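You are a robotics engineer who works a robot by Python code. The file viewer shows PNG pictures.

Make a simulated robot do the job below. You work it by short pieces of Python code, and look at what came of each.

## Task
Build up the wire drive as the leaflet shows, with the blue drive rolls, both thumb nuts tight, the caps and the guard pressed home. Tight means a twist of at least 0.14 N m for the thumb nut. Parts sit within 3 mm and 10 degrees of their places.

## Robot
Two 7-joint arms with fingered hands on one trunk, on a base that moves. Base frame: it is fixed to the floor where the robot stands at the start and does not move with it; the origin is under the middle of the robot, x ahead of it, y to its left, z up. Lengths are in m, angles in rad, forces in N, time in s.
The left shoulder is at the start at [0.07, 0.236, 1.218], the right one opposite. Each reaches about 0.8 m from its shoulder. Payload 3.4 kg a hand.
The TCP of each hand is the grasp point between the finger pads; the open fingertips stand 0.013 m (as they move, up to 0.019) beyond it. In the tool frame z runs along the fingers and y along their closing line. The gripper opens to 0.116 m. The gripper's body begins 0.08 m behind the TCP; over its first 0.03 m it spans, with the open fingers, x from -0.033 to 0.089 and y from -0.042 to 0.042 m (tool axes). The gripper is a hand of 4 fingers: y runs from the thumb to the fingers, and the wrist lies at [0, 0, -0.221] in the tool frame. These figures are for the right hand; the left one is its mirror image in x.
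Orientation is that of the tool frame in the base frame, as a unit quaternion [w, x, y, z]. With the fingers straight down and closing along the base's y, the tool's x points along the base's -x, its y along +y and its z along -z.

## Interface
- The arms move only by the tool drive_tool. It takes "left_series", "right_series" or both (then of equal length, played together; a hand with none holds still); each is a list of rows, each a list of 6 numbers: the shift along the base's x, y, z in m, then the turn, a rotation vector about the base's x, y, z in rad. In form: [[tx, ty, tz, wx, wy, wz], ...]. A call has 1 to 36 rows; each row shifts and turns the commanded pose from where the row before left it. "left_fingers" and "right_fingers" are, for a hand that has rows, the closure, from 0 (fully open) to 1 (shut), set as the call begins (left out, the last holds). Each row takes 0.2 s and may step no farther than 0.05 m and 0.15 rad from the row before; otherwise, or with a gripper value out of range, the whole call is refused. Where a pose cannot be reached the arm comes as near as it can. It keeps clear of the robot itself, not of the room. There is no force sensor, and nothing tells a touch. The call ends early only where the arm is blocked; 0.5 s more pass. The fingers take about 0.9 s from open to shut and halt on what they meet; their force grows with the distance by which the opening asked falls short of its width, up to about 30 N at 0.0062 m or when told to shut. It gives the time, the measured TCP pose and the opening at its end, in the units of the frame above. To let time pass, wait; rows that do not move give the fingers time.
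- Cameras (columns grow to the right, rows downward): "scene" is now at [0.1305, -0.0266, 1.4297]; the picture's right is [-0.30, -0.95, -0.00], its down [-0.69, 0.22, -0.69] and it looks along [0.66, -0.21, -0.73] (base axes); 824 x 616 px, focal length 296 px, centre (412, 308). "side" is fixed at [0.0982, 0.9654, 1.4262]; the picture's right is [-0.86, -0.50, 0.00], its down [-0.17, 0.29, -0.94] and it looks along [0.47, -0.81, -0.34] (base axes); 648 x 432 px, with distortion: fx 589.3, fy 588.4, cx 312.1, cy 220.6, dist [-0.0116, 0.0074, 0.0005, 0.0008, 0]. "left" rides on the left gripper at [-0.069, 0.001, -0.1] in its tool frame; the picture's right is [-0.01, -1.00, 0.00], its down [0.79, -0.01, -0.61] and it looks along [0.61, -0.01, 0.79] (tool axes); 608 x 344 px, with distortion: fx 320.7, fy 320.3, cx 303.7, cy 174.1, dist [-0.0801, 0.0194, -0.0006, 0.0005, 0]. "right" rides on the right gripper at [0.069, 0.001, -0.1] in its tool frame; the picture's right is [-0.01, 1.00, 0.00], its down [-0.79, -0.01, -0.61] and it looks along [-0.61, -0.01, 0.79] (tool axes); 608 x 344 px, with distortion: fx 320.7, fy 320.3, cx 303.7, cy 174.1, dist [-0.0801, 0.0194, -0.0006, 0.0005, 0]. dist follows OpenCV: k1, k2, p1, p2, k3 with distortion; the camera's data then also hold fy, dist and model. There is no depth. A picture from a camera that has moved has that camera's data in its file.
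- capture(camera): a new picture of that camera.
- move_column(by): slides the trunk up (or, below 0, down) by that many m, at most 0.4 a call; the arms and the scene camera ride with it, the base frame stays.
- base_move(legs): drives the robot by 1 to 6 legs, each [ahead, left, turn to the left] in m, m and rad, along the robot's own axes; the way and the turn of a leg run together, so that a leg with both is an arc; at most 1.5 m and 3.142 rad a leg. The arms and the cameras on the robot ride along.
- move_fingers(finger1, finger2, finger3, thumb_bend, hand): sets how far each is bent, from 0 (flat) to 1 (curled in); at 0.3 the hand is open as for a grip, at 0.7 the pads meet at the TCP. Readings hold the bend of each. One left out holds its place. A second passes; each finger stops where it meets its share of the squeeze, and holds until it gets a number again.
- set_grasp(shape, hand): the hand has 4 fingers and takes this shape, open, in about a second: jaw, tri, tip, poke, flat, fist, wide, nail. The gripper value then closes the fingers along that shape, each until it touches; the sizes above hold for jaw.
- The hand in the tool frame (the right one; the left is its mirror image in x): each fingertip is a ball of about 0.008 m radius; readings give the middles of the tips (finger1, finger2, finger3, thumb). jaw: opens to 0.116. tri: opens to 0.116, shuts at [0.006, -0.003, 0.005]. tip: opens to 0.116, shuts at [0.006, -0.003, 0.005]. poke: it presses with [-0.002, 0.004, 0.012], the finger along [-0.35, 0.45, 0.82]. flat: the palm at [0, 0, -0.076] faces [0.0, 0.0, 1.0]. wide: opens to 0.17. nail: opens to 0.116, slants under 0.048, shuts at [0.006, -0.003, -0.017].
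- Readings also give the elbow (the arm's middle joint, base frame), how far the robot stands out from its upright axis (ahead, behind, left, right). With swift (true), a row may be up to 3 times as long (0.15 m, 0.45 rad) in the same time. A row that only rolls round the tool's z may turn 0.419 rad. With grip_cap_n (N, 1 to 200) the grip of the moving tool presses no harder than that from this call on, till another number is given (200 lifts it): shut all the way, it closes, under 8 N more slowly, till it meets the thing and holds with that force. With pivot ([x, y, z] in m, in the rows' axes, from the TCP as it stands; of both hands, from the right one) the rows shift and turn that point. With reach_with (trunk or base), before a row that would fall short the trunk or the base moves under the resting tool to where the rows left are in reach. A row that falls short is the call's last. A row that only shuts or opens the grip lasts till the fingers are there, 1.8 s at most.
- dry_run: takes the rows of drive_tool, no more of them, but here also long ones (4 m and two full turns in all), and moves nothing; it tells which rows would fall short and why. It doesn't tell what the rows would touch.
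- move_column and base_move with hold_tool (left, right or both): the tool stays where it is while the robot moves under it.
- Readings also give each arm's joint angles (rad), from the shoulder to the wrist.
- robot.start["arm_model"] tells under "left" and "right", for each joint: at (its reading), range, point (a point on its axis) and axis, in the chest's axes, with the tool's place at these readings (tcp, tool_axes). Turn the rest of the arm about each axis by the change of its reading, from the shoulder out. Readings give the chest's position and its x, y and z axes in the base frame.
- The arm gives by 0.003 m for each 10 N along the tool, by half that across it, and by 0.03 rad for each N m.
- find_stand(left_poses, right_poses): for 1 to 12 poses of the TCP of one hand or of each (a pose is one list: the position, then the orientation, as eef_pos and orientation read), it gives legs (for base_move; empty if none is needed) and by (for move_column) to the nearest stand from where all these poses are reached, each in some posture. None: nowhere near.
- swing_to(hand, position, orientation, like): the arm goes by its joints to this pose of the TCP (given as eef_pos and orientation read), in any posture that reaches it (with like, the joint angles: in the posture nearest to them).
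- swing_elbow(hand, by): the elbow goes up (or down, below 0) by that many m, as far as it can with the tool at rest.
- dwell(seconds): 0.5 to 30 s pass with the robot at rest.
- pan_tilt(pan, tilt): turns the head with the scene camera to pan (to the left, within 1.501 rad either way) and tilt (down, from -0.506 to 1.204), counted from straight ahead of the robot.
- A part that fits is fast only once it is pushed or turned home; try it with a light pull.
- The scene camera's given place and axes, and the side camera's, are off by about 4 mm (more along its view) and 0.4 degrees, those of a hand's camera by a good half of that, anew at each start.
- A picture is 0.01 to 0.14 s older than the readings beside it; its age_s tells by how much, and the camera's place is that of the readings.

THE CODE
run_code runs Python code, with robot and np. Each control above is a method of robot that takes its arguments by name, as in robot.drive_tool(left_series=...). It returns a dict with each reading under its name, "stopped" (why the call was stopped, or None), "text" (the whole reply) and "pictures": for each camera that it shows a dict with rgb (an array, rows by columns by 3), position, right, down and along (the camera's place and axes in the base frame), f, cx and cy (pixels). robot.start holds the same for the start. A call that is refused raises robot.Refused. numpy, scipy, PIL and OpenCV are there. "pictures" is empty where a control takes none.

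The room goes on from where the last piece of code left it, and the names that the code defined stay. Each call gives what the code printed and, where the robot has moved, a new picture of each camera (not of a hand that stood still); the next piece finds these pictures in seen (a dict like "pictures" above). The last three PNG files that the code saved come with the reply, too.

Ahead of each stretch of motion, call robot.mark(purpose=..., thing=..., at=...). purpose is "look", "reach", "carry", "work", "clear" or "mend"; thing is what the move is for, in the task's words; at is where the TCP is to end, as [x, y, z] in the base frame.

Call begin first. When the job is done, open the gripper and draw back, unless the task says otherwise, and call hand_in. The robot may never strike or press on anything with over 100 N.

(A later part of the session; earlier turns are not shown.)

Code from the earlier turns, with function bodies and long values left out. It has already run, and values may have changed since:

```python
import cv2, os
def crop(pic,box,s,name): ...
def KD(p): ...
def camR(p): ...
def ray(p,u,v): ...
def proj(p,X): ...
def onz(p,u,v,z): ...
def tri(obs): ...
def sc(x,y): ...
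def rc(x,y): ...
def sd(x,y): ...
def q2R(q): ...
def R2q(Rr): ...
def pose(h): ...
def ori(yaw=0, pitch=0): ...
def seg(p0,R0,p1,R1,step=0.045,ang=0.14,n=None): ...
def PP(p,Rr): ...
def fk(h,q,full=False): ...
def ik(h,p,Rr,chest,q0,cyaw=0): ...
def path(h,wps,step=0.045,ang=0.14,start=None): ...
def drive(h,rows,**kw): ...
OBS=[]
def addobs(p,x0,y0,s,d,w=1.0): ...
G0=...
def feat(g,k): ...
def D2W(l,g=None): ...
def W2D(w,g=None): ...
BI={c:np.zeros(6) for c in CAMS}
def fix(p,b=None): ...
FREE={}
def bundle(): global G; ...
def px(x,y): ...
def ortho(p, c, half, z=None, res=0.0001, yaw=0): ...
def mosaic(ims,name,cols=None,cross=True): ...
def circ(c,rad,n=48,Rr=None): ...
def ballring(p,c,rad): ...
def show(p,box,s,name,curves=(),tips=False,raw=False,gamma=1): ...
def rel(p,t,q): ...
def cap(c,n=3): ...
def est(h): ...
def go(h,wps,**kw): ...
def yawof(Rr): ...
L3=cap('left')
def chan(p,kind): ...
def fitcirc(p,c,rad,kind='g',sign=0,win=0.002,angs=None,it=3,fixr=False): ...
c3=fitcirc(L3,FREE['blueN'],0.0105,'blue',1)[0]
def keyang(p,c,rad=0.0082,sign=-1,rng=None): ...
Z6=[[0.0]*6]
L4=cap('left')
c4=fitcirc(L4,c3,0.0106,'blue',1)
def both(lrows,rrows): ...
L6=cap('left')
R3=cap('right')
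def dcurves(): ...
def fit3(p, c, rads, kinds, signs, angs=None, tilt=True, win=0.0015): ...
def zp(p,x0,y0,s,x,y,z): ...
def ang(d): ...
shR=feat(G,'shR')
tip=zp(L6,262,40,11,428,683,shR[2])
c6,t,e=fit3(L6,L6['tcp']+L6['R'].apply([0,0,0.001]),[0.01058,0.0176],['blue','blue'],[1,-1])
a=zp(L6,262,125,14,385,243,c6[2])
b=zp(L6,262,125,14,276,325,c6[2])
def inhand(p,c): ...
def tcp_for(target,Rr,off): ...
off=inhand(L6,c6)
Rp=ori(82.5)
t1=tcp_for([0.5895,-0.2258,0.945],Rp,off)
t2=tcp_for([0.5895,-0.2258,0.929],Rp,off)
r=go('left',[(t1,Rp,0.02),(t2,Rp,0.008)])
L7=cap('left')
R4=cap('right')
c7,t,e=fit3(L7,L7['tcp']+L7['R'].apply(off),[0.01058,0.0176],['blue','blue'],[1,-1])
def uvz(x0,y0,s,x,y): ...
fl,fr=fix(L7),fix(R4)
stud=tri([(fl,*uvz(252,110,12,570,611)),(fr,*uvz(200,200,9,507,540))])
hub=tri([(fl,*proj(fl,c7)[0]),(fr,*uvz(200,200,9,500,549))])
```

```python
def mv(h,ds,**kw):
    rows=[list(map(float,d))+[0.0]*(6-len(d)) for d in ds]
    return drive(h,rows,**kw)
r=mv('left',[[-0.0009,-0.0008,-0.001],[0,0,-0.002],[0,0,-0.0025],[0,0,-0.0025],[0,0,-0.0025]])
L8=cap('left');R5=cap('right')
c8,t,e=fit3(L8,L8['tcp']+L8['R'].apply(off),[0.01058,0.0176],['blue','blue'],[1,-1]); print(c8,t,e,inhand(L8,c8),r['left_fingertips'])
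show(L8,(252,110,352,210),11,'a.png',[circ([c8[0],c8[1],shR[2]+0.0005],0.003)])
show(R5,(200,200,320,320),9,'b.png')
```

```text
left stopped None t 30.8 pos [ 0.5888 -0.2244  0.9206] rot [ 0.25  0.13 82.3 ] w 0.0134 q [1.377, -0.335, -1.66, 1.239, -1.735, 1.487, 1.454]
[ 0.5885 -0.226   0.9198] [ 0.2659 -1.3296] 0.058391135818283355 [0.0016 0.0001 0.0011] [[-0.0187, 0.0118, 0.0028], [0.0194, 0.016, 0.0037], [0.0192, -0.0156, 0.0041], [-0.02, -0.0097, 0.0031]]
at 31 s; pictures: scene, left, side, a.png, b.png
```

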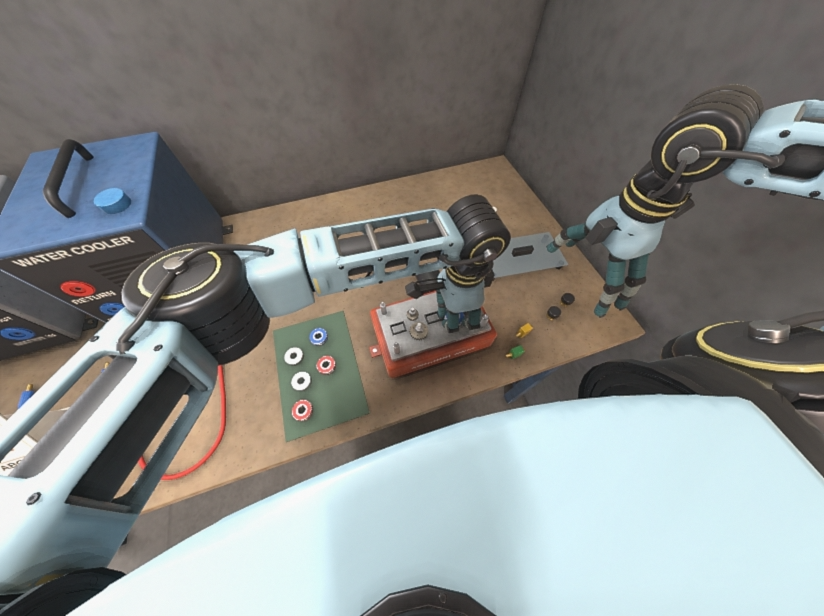

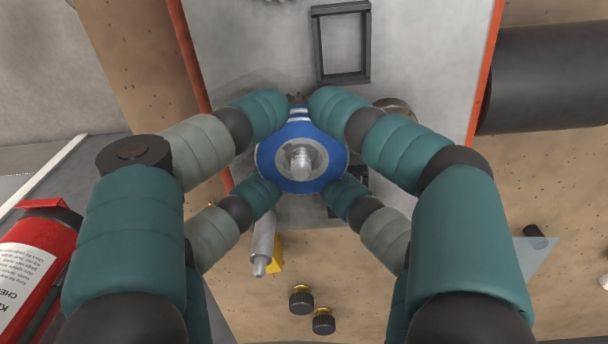

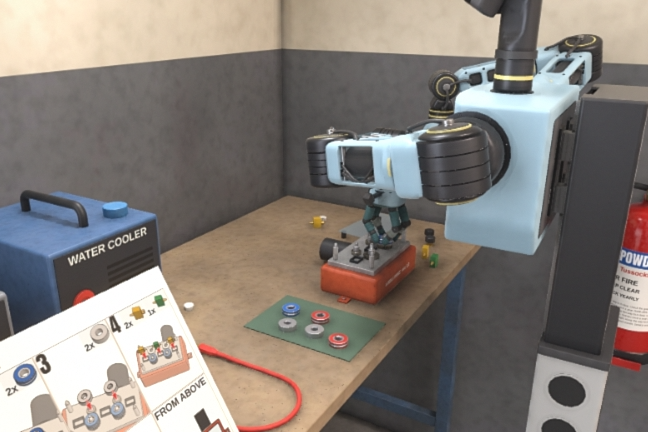

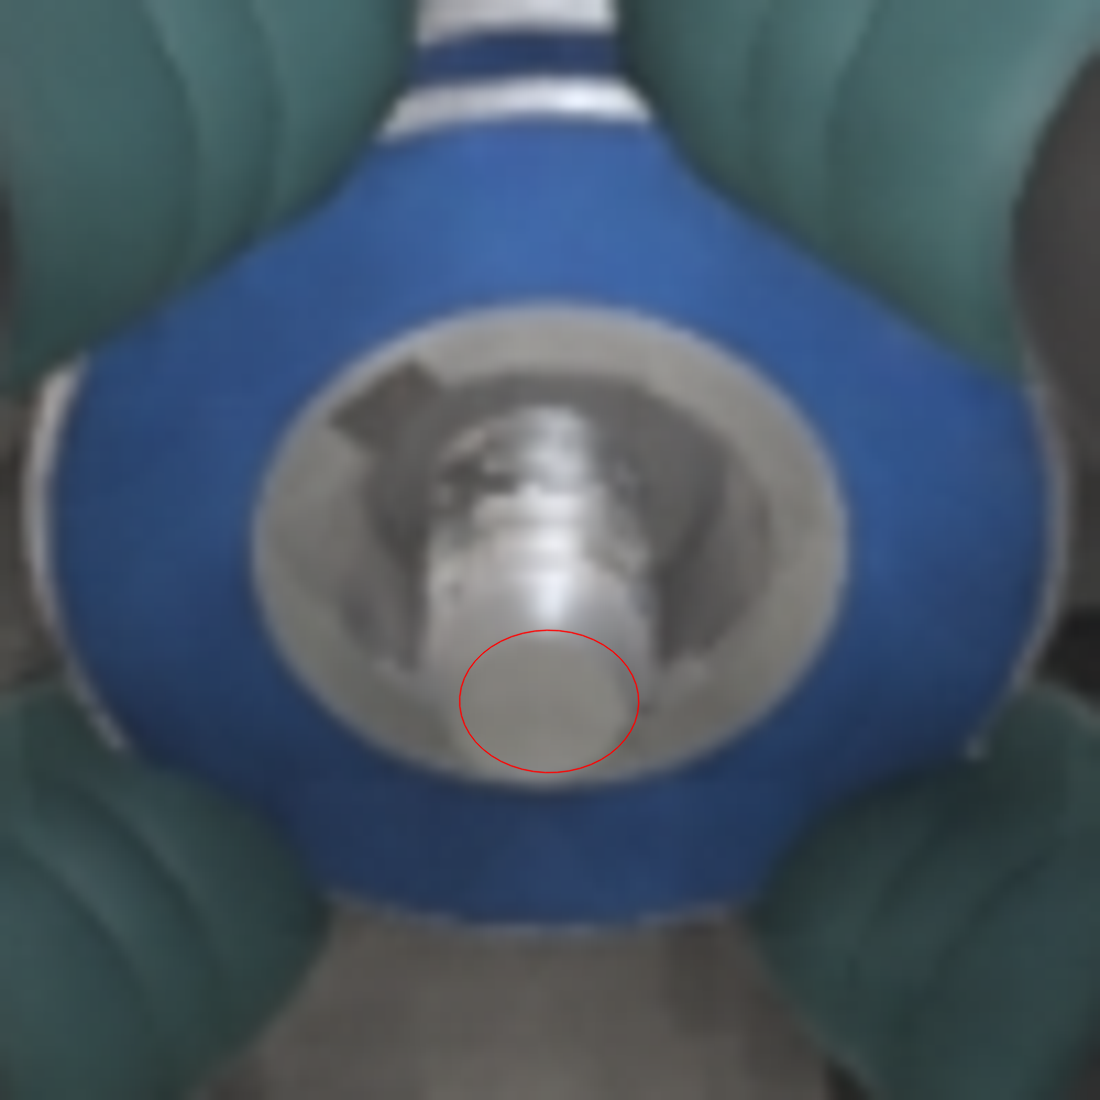

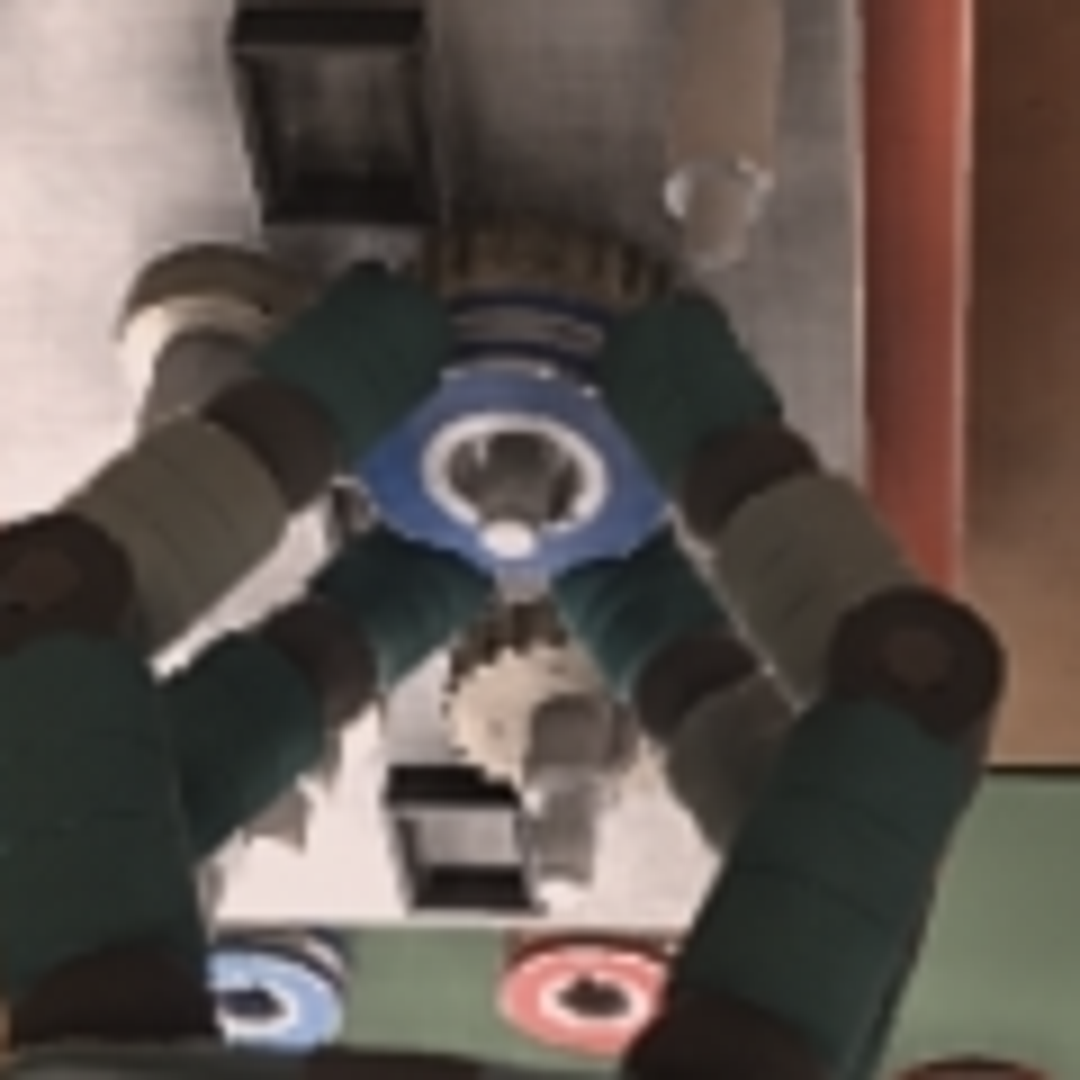

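```python
r=mv('left',[[0.0003,0,-0.002],[0,0,-0.0025],[0,0,-0.002],[0,0,-0.001]])
L9=cap('left');R6=cap('right')
c9,t,e=fit3(L9,L9['tcp']+L9['R'].apply(off),[0.01058,0.0176],['blue','blue'],[1,-1]); print(c9,t,e,inhand(L9,c9),r['left_fingertips'])
show(L9,(252,110,352,210),11,'a.png',[circ([c9[0],c9[1],shR[2]+0.0005],0.003)])
show(R6,(200,200,320,320),9,'b.png')
```

```text
left stopped None t 31.8 pos [ 0.5895 -0.2239  0.9159] rot [ 0.    0.13 82.3 ] w 0.0135 q [1.368, -0.337, -1.669, 1.232, -1.742, 1.477, 1.45]
[ 0.5893 -0.225   0.9148] [-0.1311 -0.2392] 0.0669324375301688 [0.0014 0.0002 0.0004] [[-0.019, 0.0125, 0.0043], [0.0193, 0.0152, 0.0041], [0.0192, -0.0156, 0.0041], [-0.02, -0.0097, 0.0031]]
at 32 s; pictures: scene, left, side, a.png, b.png
```

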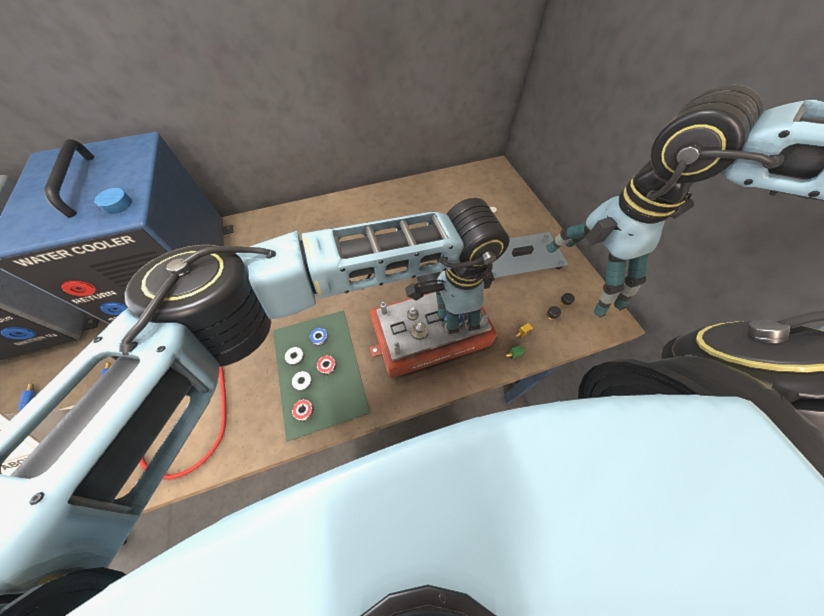

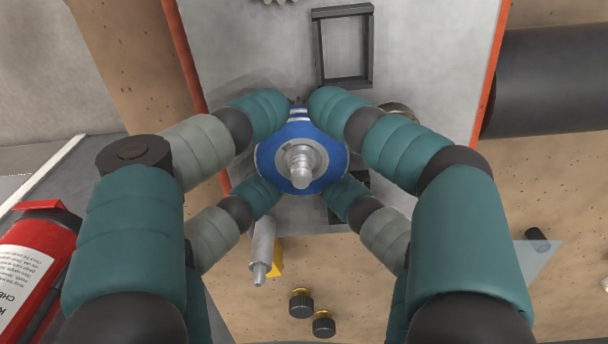

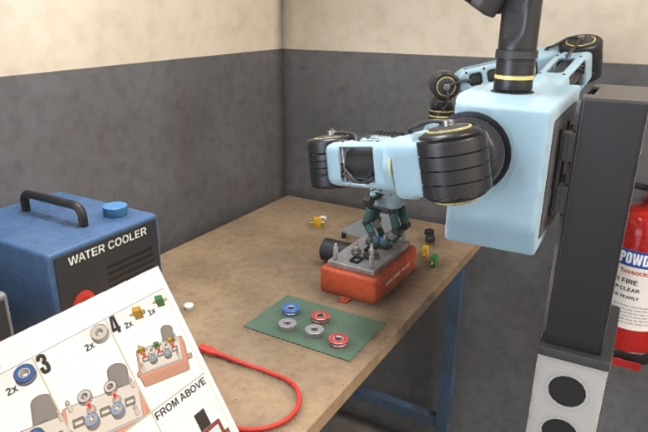

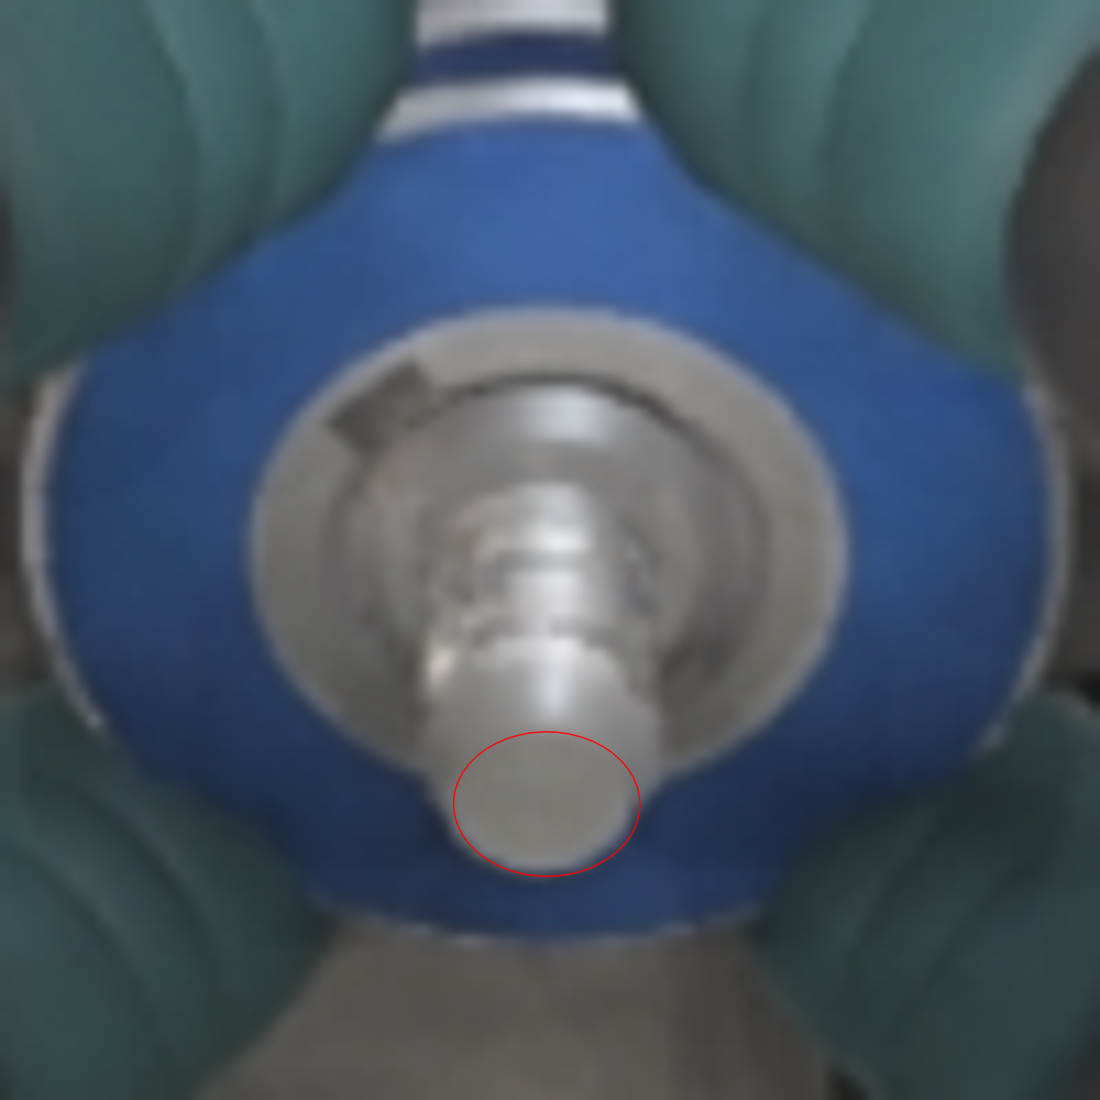

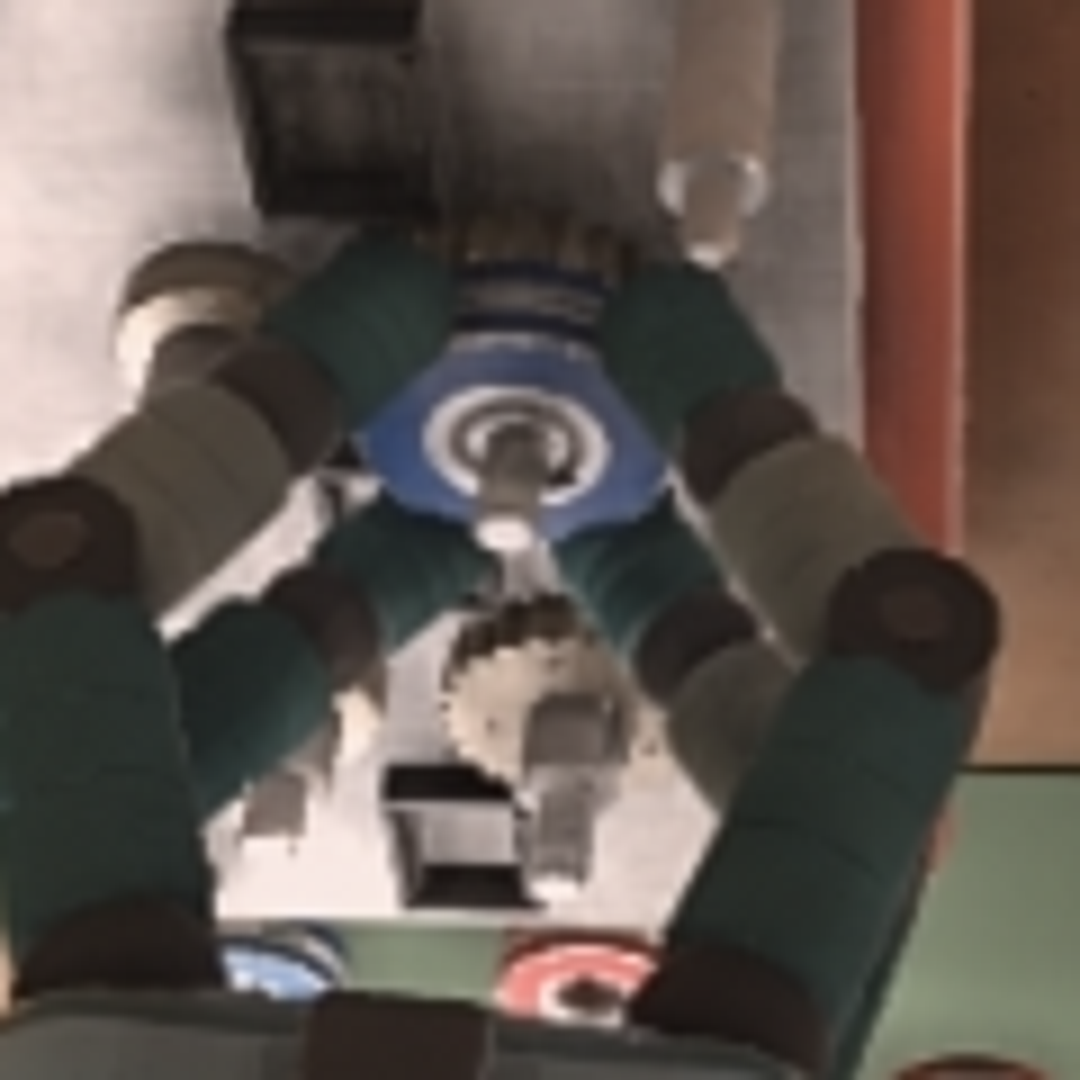

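```python
S4=cap('scene')
bf=np.array([0.682,0.0429,0.8355])
shL=feat(G,'shL')
mosaic([ortho(R4,bf,0.024),ortho(S4,bf,0.024),ortho(R6,shL,0.024,z=G['z']+0.016),ortho(R3,shL,0.024,z=G['z']+0.016)],'a.png',2)
print(fitcirc(S4,bf,0.0106,'blue',1,win=0.003))
```

```text
(array([0.6807, 0.0433, 0.8355]), np.float64(0.010767909168296183), 0.2588121809031013, 72)
at 32 s; pictures: a.png
```

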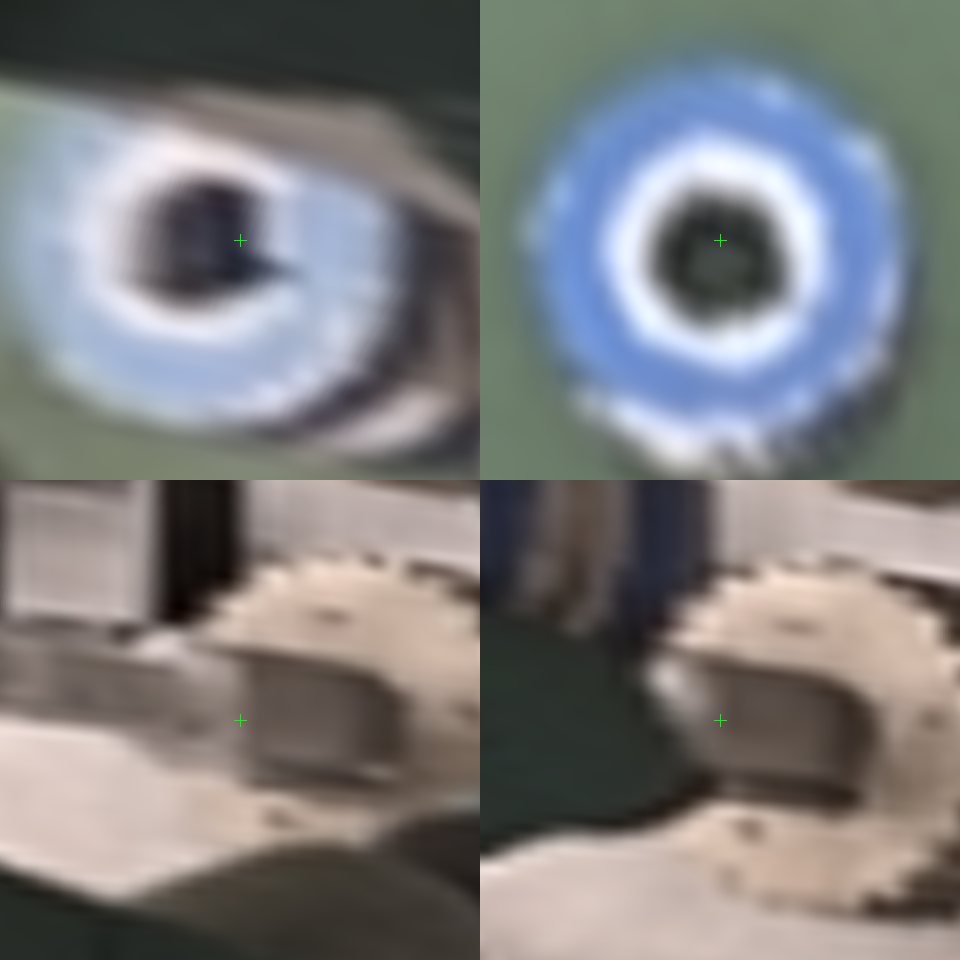

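```python
robot.mark(purpose="clear", thing="blue drive roll", at=[0.597,-0.18,0.962])
r=mv('left',[[0,0,0.001],[0,0,0.001],[0,0,0]],left_fingers=0.72)
print(r['left_fingertips'])
r=go('left',[([0.5895,-0.224,0.948],ori(84),0.016),([0.597,-0.178,0.962],ori(92))])
L10=cap('left');R7=cap('right')
show(L10,(200,0,400,200),6,'a.png')
show(R7,(200,190,320,310),9,'b.png')
```

```text
left stopped None t 33.0 pos [ 0.5897 -0.2241  0.9157] rot [ 0.    0.13 82.3 ] w 0.0342 q [1.368, -0.337, -1.669, 1.234, -1.74, 1.478, 1.45]
[[-0.0186, 0.0251, 0.0038], [0.0199, 0.0256, 0.0038], [0.0191, -0.0259, 0.004], [-0.0182, -0.0265, 0.0045]]
left stopped None t 34.9 pos [ 0.5956 -0.1767  0.9622] rot [-0.   -0.13 92.27] w 0.0328 q [1.45, -0.147, -1.585, 1.491, -1.693, 1.566, 1.674]
at 35 s; pictures: scene, left, side, a.png, b.png
```

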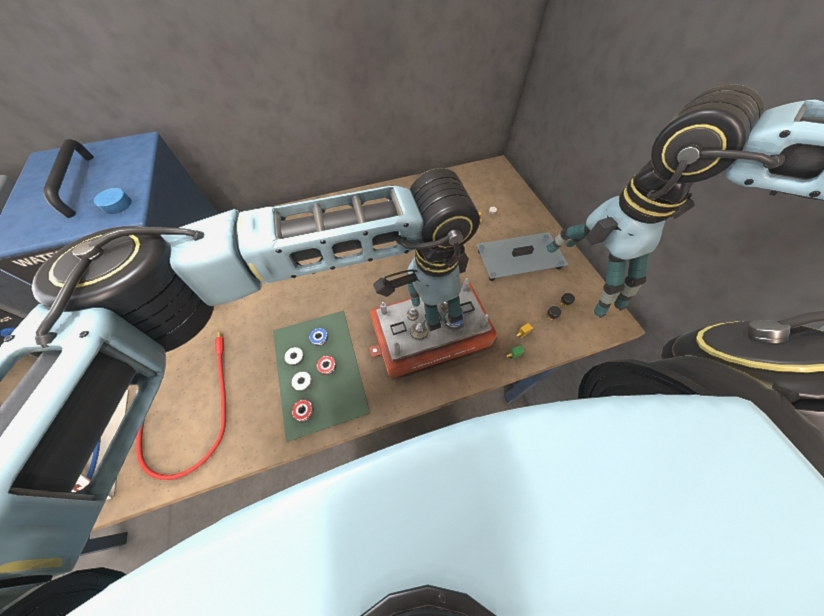

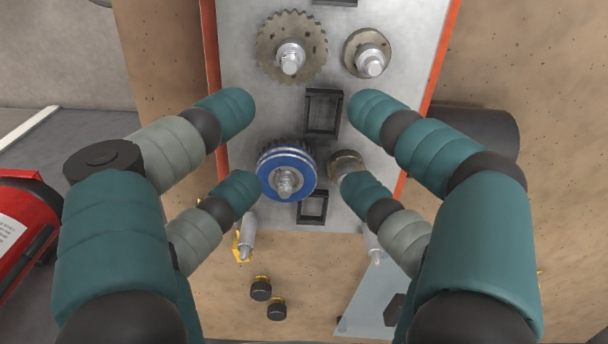

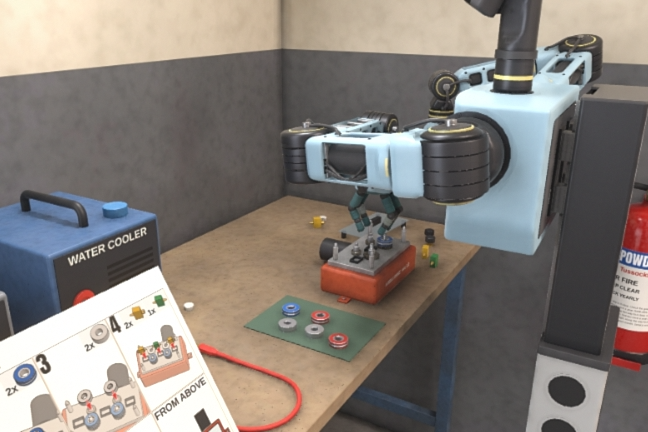

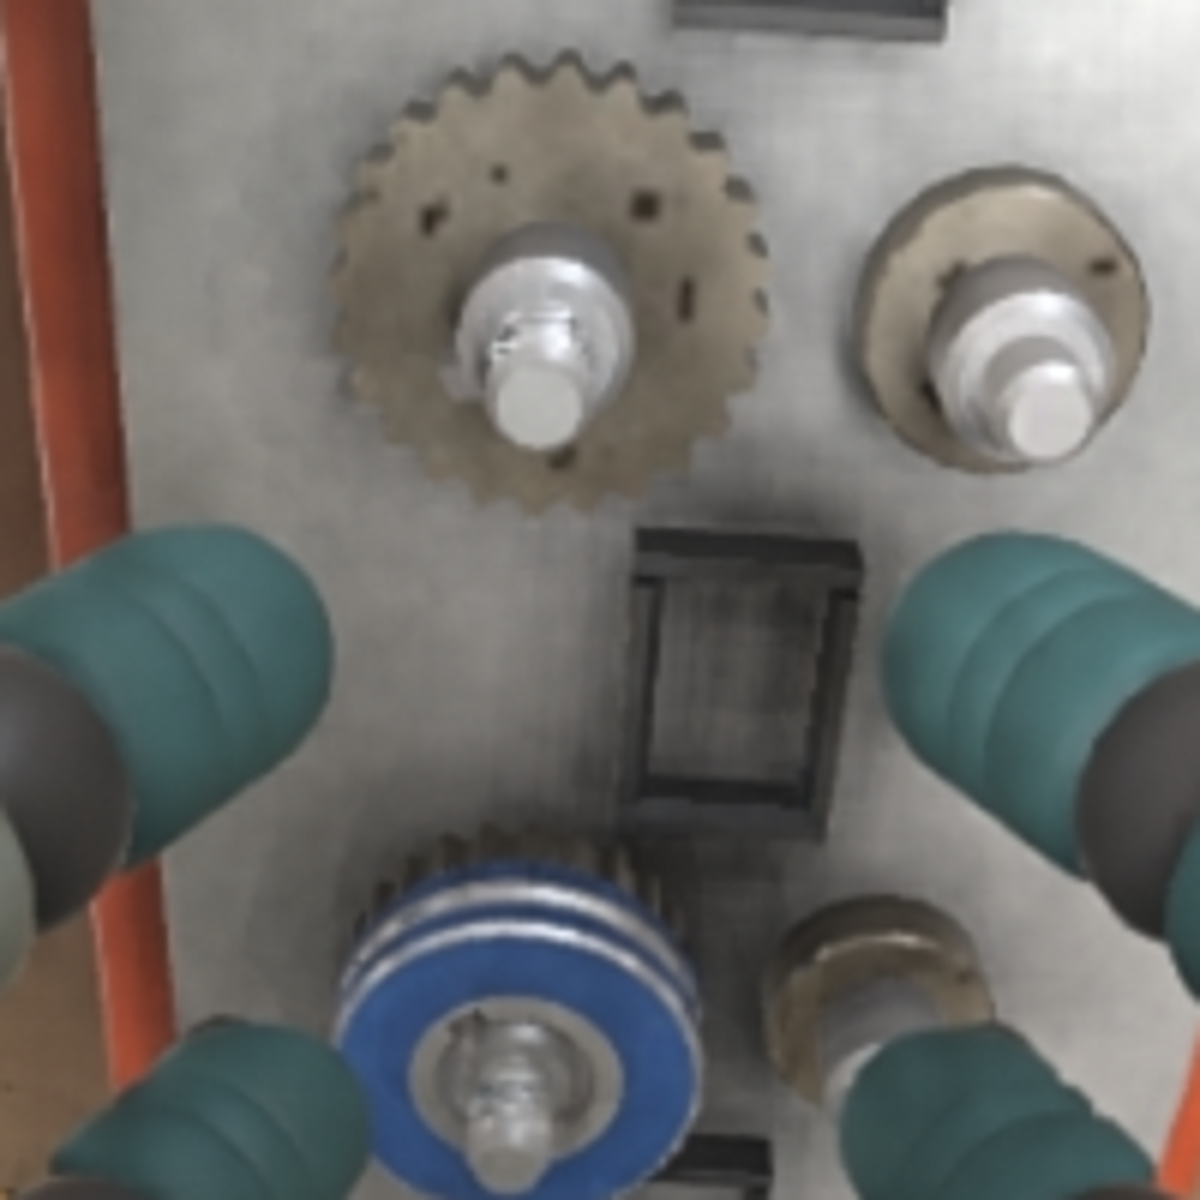

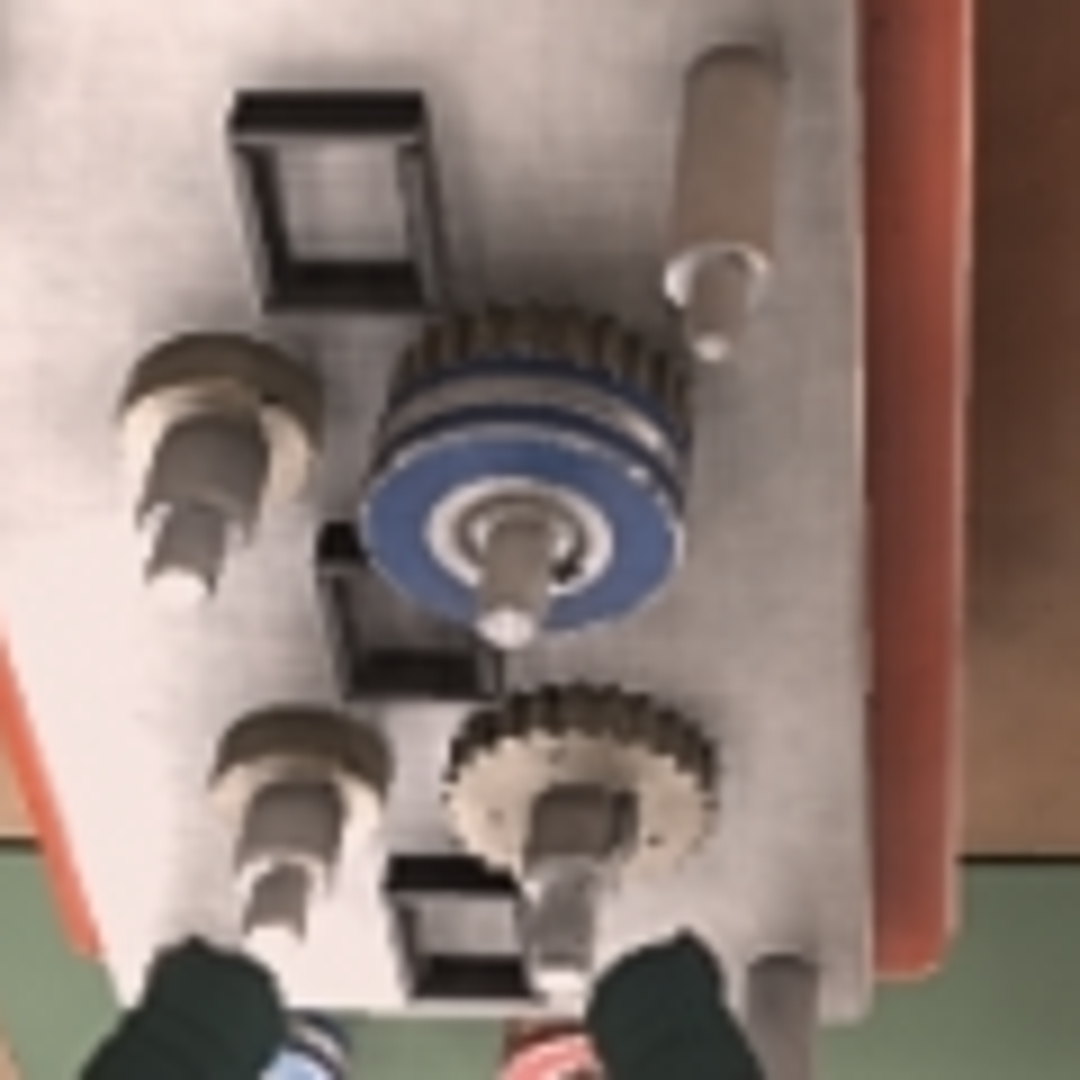

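```python
addobs(L10,200,0,6,dict(shL=(540,407),piL=(1048,420),shR=(507,1160)))
addobs(R7,200,190,9,dict(shR=(510,625),shL=(563,978),piR=(178,587),piL=(272,940),poNR=(712,348)))
addobs(L7,252,110,12,dict(shR=(570,611)))
G0.update(G); bundle()
shL=feat(G,'shL');shR=feat(G,'shR');print(shL,shR,feat(G,'piL'),feat(G,'piR'))
tipL=zp(L10,200,0,6,540,407,shL[2]); print(tipL)
im=ortho(L10,tipL,0.013,z=G['z']+0.017,res=0.000026).astype(float); im=np.clip((im-90)*2.2,0,255).astype(np.uint8)
for a in range(-165,-125,5):
    cv2.line(im,(int(500-370*np.sin(np.radians(a))),int(500-370*np.cos(np.radians(a)))),(int(500-420*np.sin(np.radians(a))),int(500-420*np.cos(np.radians(a)))),(255,0,0) if a%10==0 else (0,255,0),1)
mosaic([im],'a.png')
cR=fit3(L10,[shR[0],shR[1],0.914],[0.01058,0.0176],['blue','blue'],[1,-1],tilt=False); print(cR)
```

```text
{'cx': 0.6086, 'cy': -0.1899, 'yaw': -0.0148, 'z': 0.8944, 'a': 0.0441, 'b': 0.0882, 'hp': 0.0391, 'xs': -0.0186, 'ys': 0.0363, 'hs': 0.0334, 'xi': 0.0191, 'hi': 0.028, 'A': 0.0561, 'B': 0.1014}
scene [-3.2  3.6 -2.4] [ 0.04 -0.19 -0.3 ]
side [0.9 0.9 0.2] [-0.27  0.13 -0.16]
left [ 1.2  0.1 -1.9] [-0.19  0.22 -0.02]
right [0.1 0.1 2.6] [-0.1   0.05 -0.16]
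rms 0.416047277378711 [('left', 'shR', [1.0, 2.3]), ('scene', 'cNR', [-0.2, 1.1]), ('scene', 'poNL', [-0.3, 1.1]), ('scene', 'cFR', [-0.9, -0.0]), ('scene', 'piL', [0.9, -0.0]), ('left', 'piR', [-0.8, -0.2])]
{'blueN': [0.5368, 0.0263, 0.8359], 'redN': [0.5388, 0.1005, 0.8352]}
[ 0.5905 -0.1534  0.9279] [ 0.5895 -0.2259  0.9279] [ 0.6282 -0.1539  0.9224] [ 0.6271 -0.2265  0.9224]
[ 0.5902 -0.1532  0.9279]
(array([ 0.5892, -0.2255,  0.9148]), array([0., 0.]), 0.09330683512077334)
at 35 s; pictures: a.png
```

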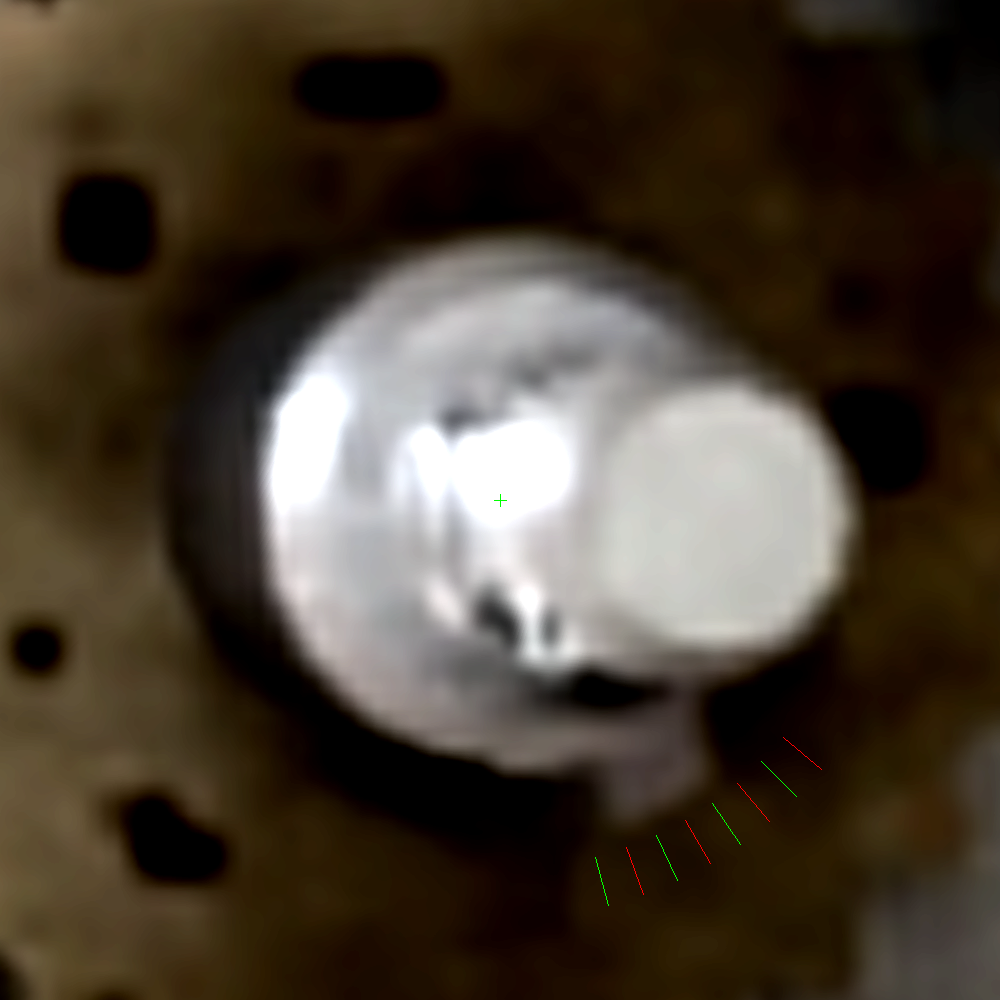

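```python
robot.mark(purpose="reach", thing="blue drive roll", at=[0.6807,0.0433,0.8365])
r=go('left',[([0.64,-0.04,0.962],ori(105)),([0.672,0.03,0.925],ori(117)),([0.6807,0.0433,0.878],ori(120))],left_fingers=0.6)
L11=cap('left')
c,t,e=fit3(L11,[0.6807,0.0433,0.8357],[0.01058,0.0176],['blue','blue'],[1,-1],tilt=False,win=0.003); print(c,t,e,inhand(L11,c)); bf=c
print(keyang(L11,c))
show(L11,(150,0,460,250),4,'a.png',[circ(c,0.0184),circ(c,0.01058)],tips=True)
mosaic([ortho(L11,c,0.013,res=0.00004)],'b.png')
```

```text
left stopped None t 37.7 pos [0.6826 0.0401 0.876 ] rot [  0.28   0.14 120.  ] w 0.0462 q [1.314, 0.545, -1.658, 1.765, -1.831, 1.403, 1.773]
[0.6817 0.0427 0.8352] [0. 0.] 0.03814615643764167 [-0.002  -0.0005  0.0413]
(np.float64(-121.5), np.float64(26.0))
at 38 s; pictures: scene, left, side, a.png, b.png
```

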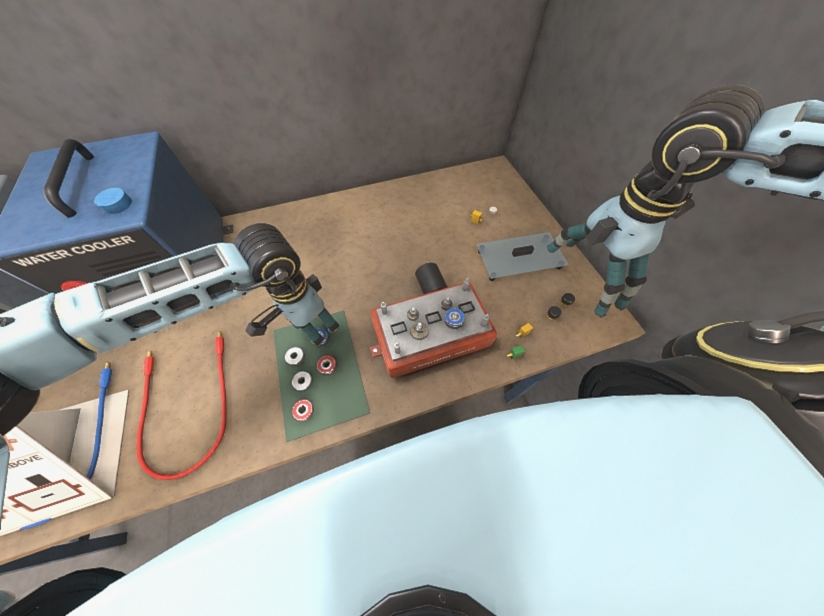

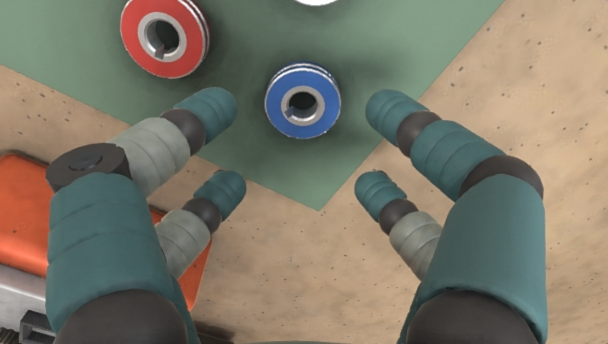

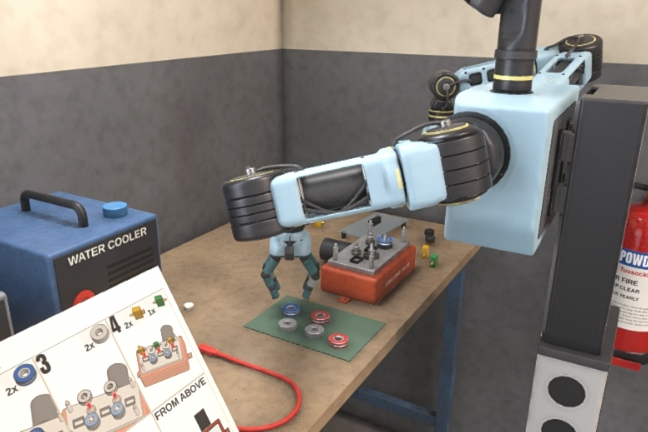

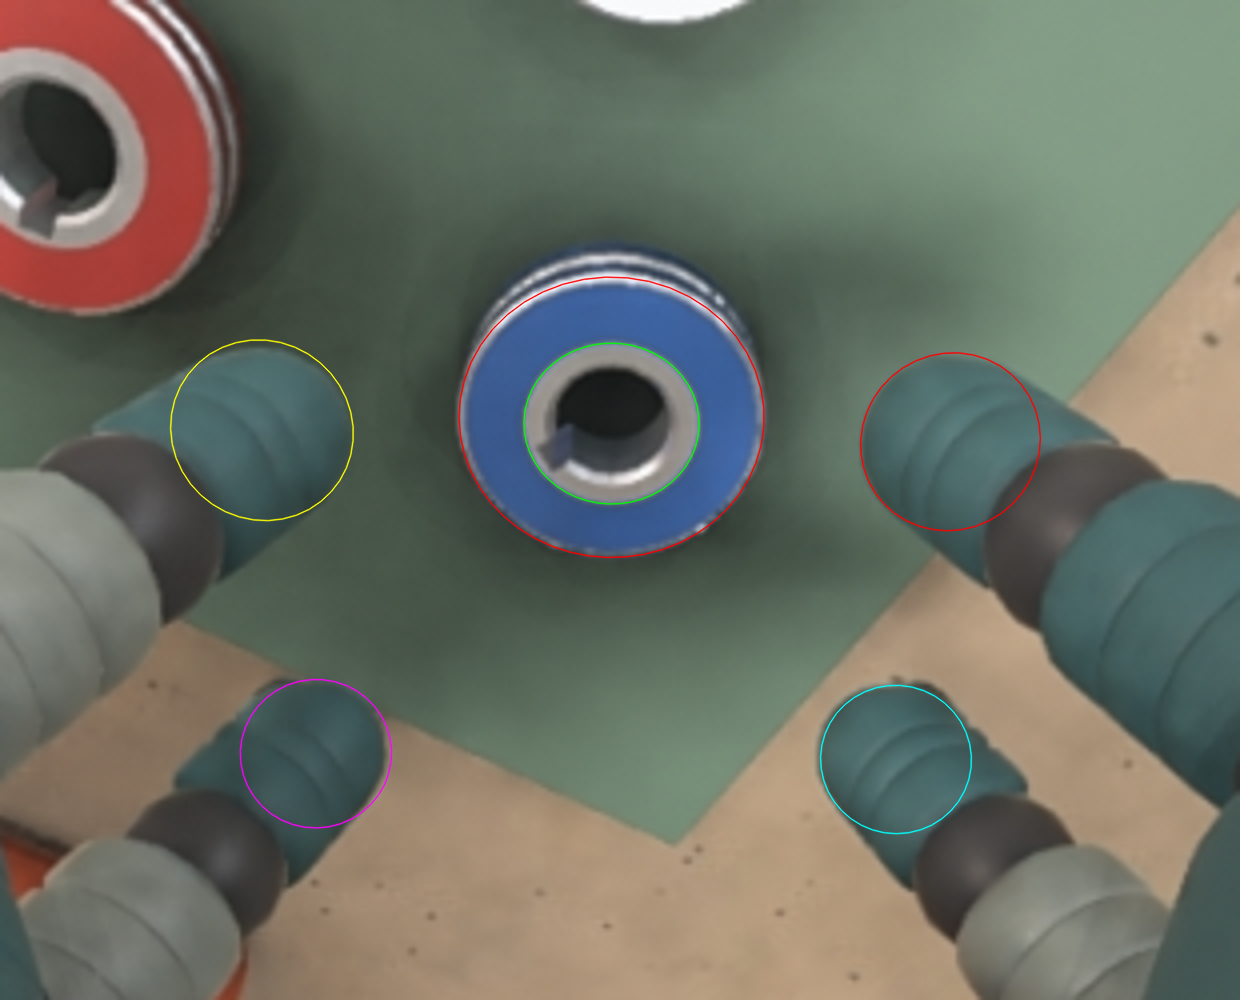

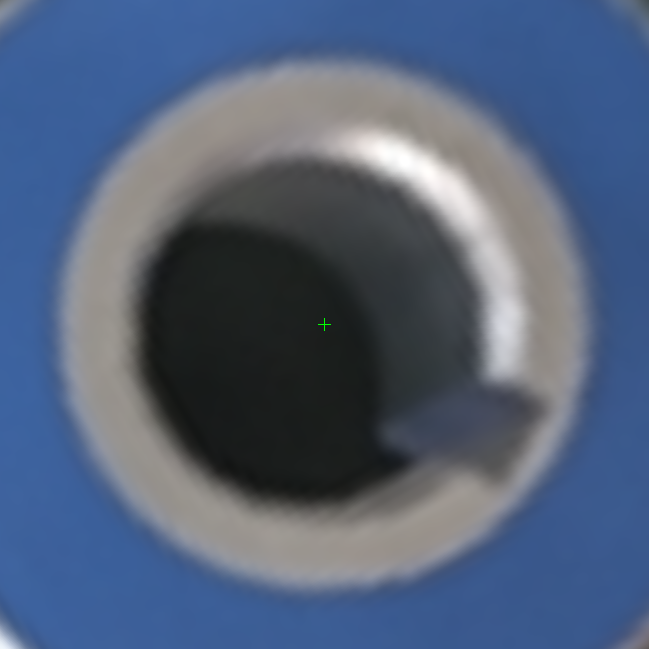

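```python
Rg=ori(120); t=tcp_for([bf[0],bf[1],0.8366],Rg,[-0.0004,0,0])
r=go('left',[([t[0],t[1],0.856],Rg,0.022),(t,Rg,0.01)])
L12=cap('left'); c,tl,e=fit3(L12,bf,[0.01058,0.0176],['blue','blue'],[1,-1],tilt=False); o=inhand(L12,c); print(c,o)
if abs(o[0])<0.0015 and abs(o[1])<0.003 and -0.001<o[2]<0.0025:
    r=drive('left',Z6,left_fingers=1.0,grip_cap_n=8)
    print(r['left_fingertips'])
    L13=cap('left'); c,tl,e=fit3(L13,bf,[0.01058,0.0176],['blue','blue'],[1,-1],tilt=False); print(c,inhand(L13,c),keyang(L13,c),yawof(L13['R']))
```

```text
left stopped None t 38.7 pos [0.6794 0.0437 0.8369] rot [  0.42  -0.   120.  ] w 0.0462 q [1.248, 0.525, -1.698, 1.707, -1.894, 1.333, 1.758]
[0.6809 0.044  0.8357] [ 0.0003 -0.0009  0.0014]
left stopped None t 39.5 pos [0.6797 0.0442 0.8373] rot [  0.28  -0.28 120.  ] w 0.0296 q [1.25, 0.525, -1.698, 1.709, -1.895, 1.335, 1.759]
[[-0.019, 0.0219, 0.0042], [0.0196, 0.0239, 0.004], [0.0196, -0.022, 0.005], [-0.0184, -0.0234, 0.0056]]
[0.6806 0.0427 0.8355] [ 0.0006 -0.0003  0.0017] (np.float64(-121.49999999999999), np.float64(26.0)) 119.96425891504478
at 40 s; pictures: scene, left, side
```

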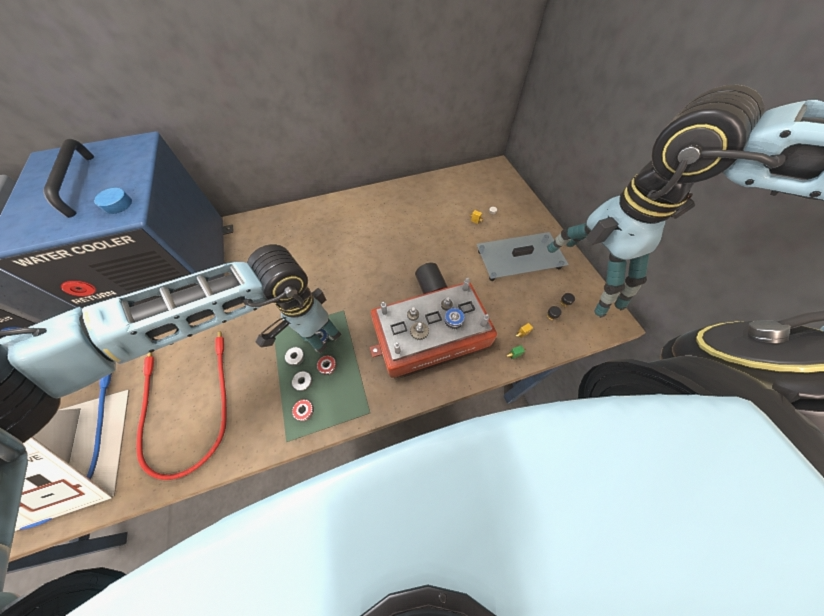

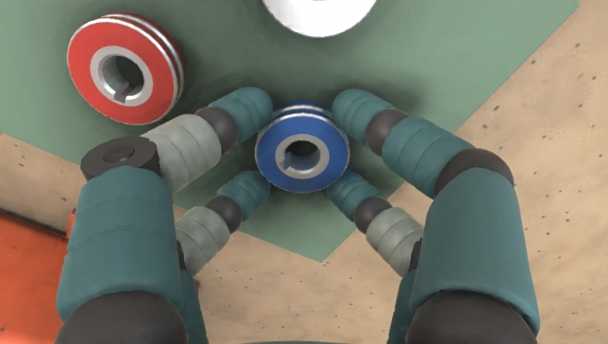

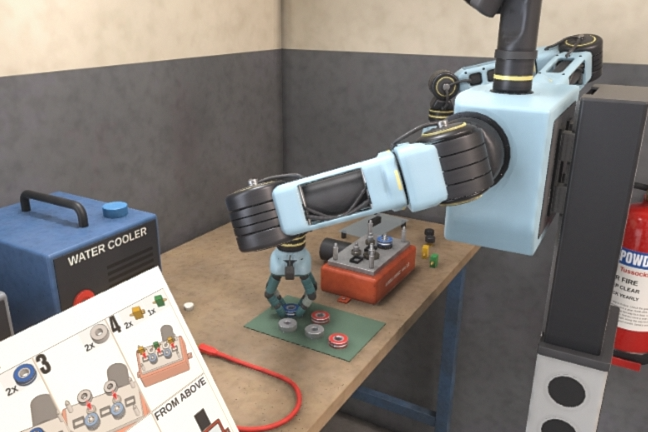

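```python
r=mv('left',[[0,0,0]]*3,left_fingers=1.0,grip_cap_n=10)
print(r['left_fingertips'])
L13=cap('left'); c,tl,e=fit3(L13,bf,[0.01058,0.0176],['blue','blue'],[1,-1],tilt=False); print(c,inhand(L13,c),keyang(L13,c),yawof(L13['R']))
```

```text
left stopped None t 40.9 pos [0.6793 0.0436 0.8368] rot [  0.28  -0.14 120.  ] w 0.018 q [1.248, 0.525, -1.698, 1.707, -1.895, 1.333, 1.759]
[[-0.0193, 0.0126, 0.0016], [0.019, 0.0168, 0.004], [0.0199, -0.0169, 0.0043], [-0.0193, -0.0133, 0.0033]]
[0.6804 0.0409 0.8354] [0.0018 0.0001 0.0014] (np.float64(-125.00000000000001), np.float64(26.0)) 119.96500483213262
at 41 s; pictures: scene, left, side
```

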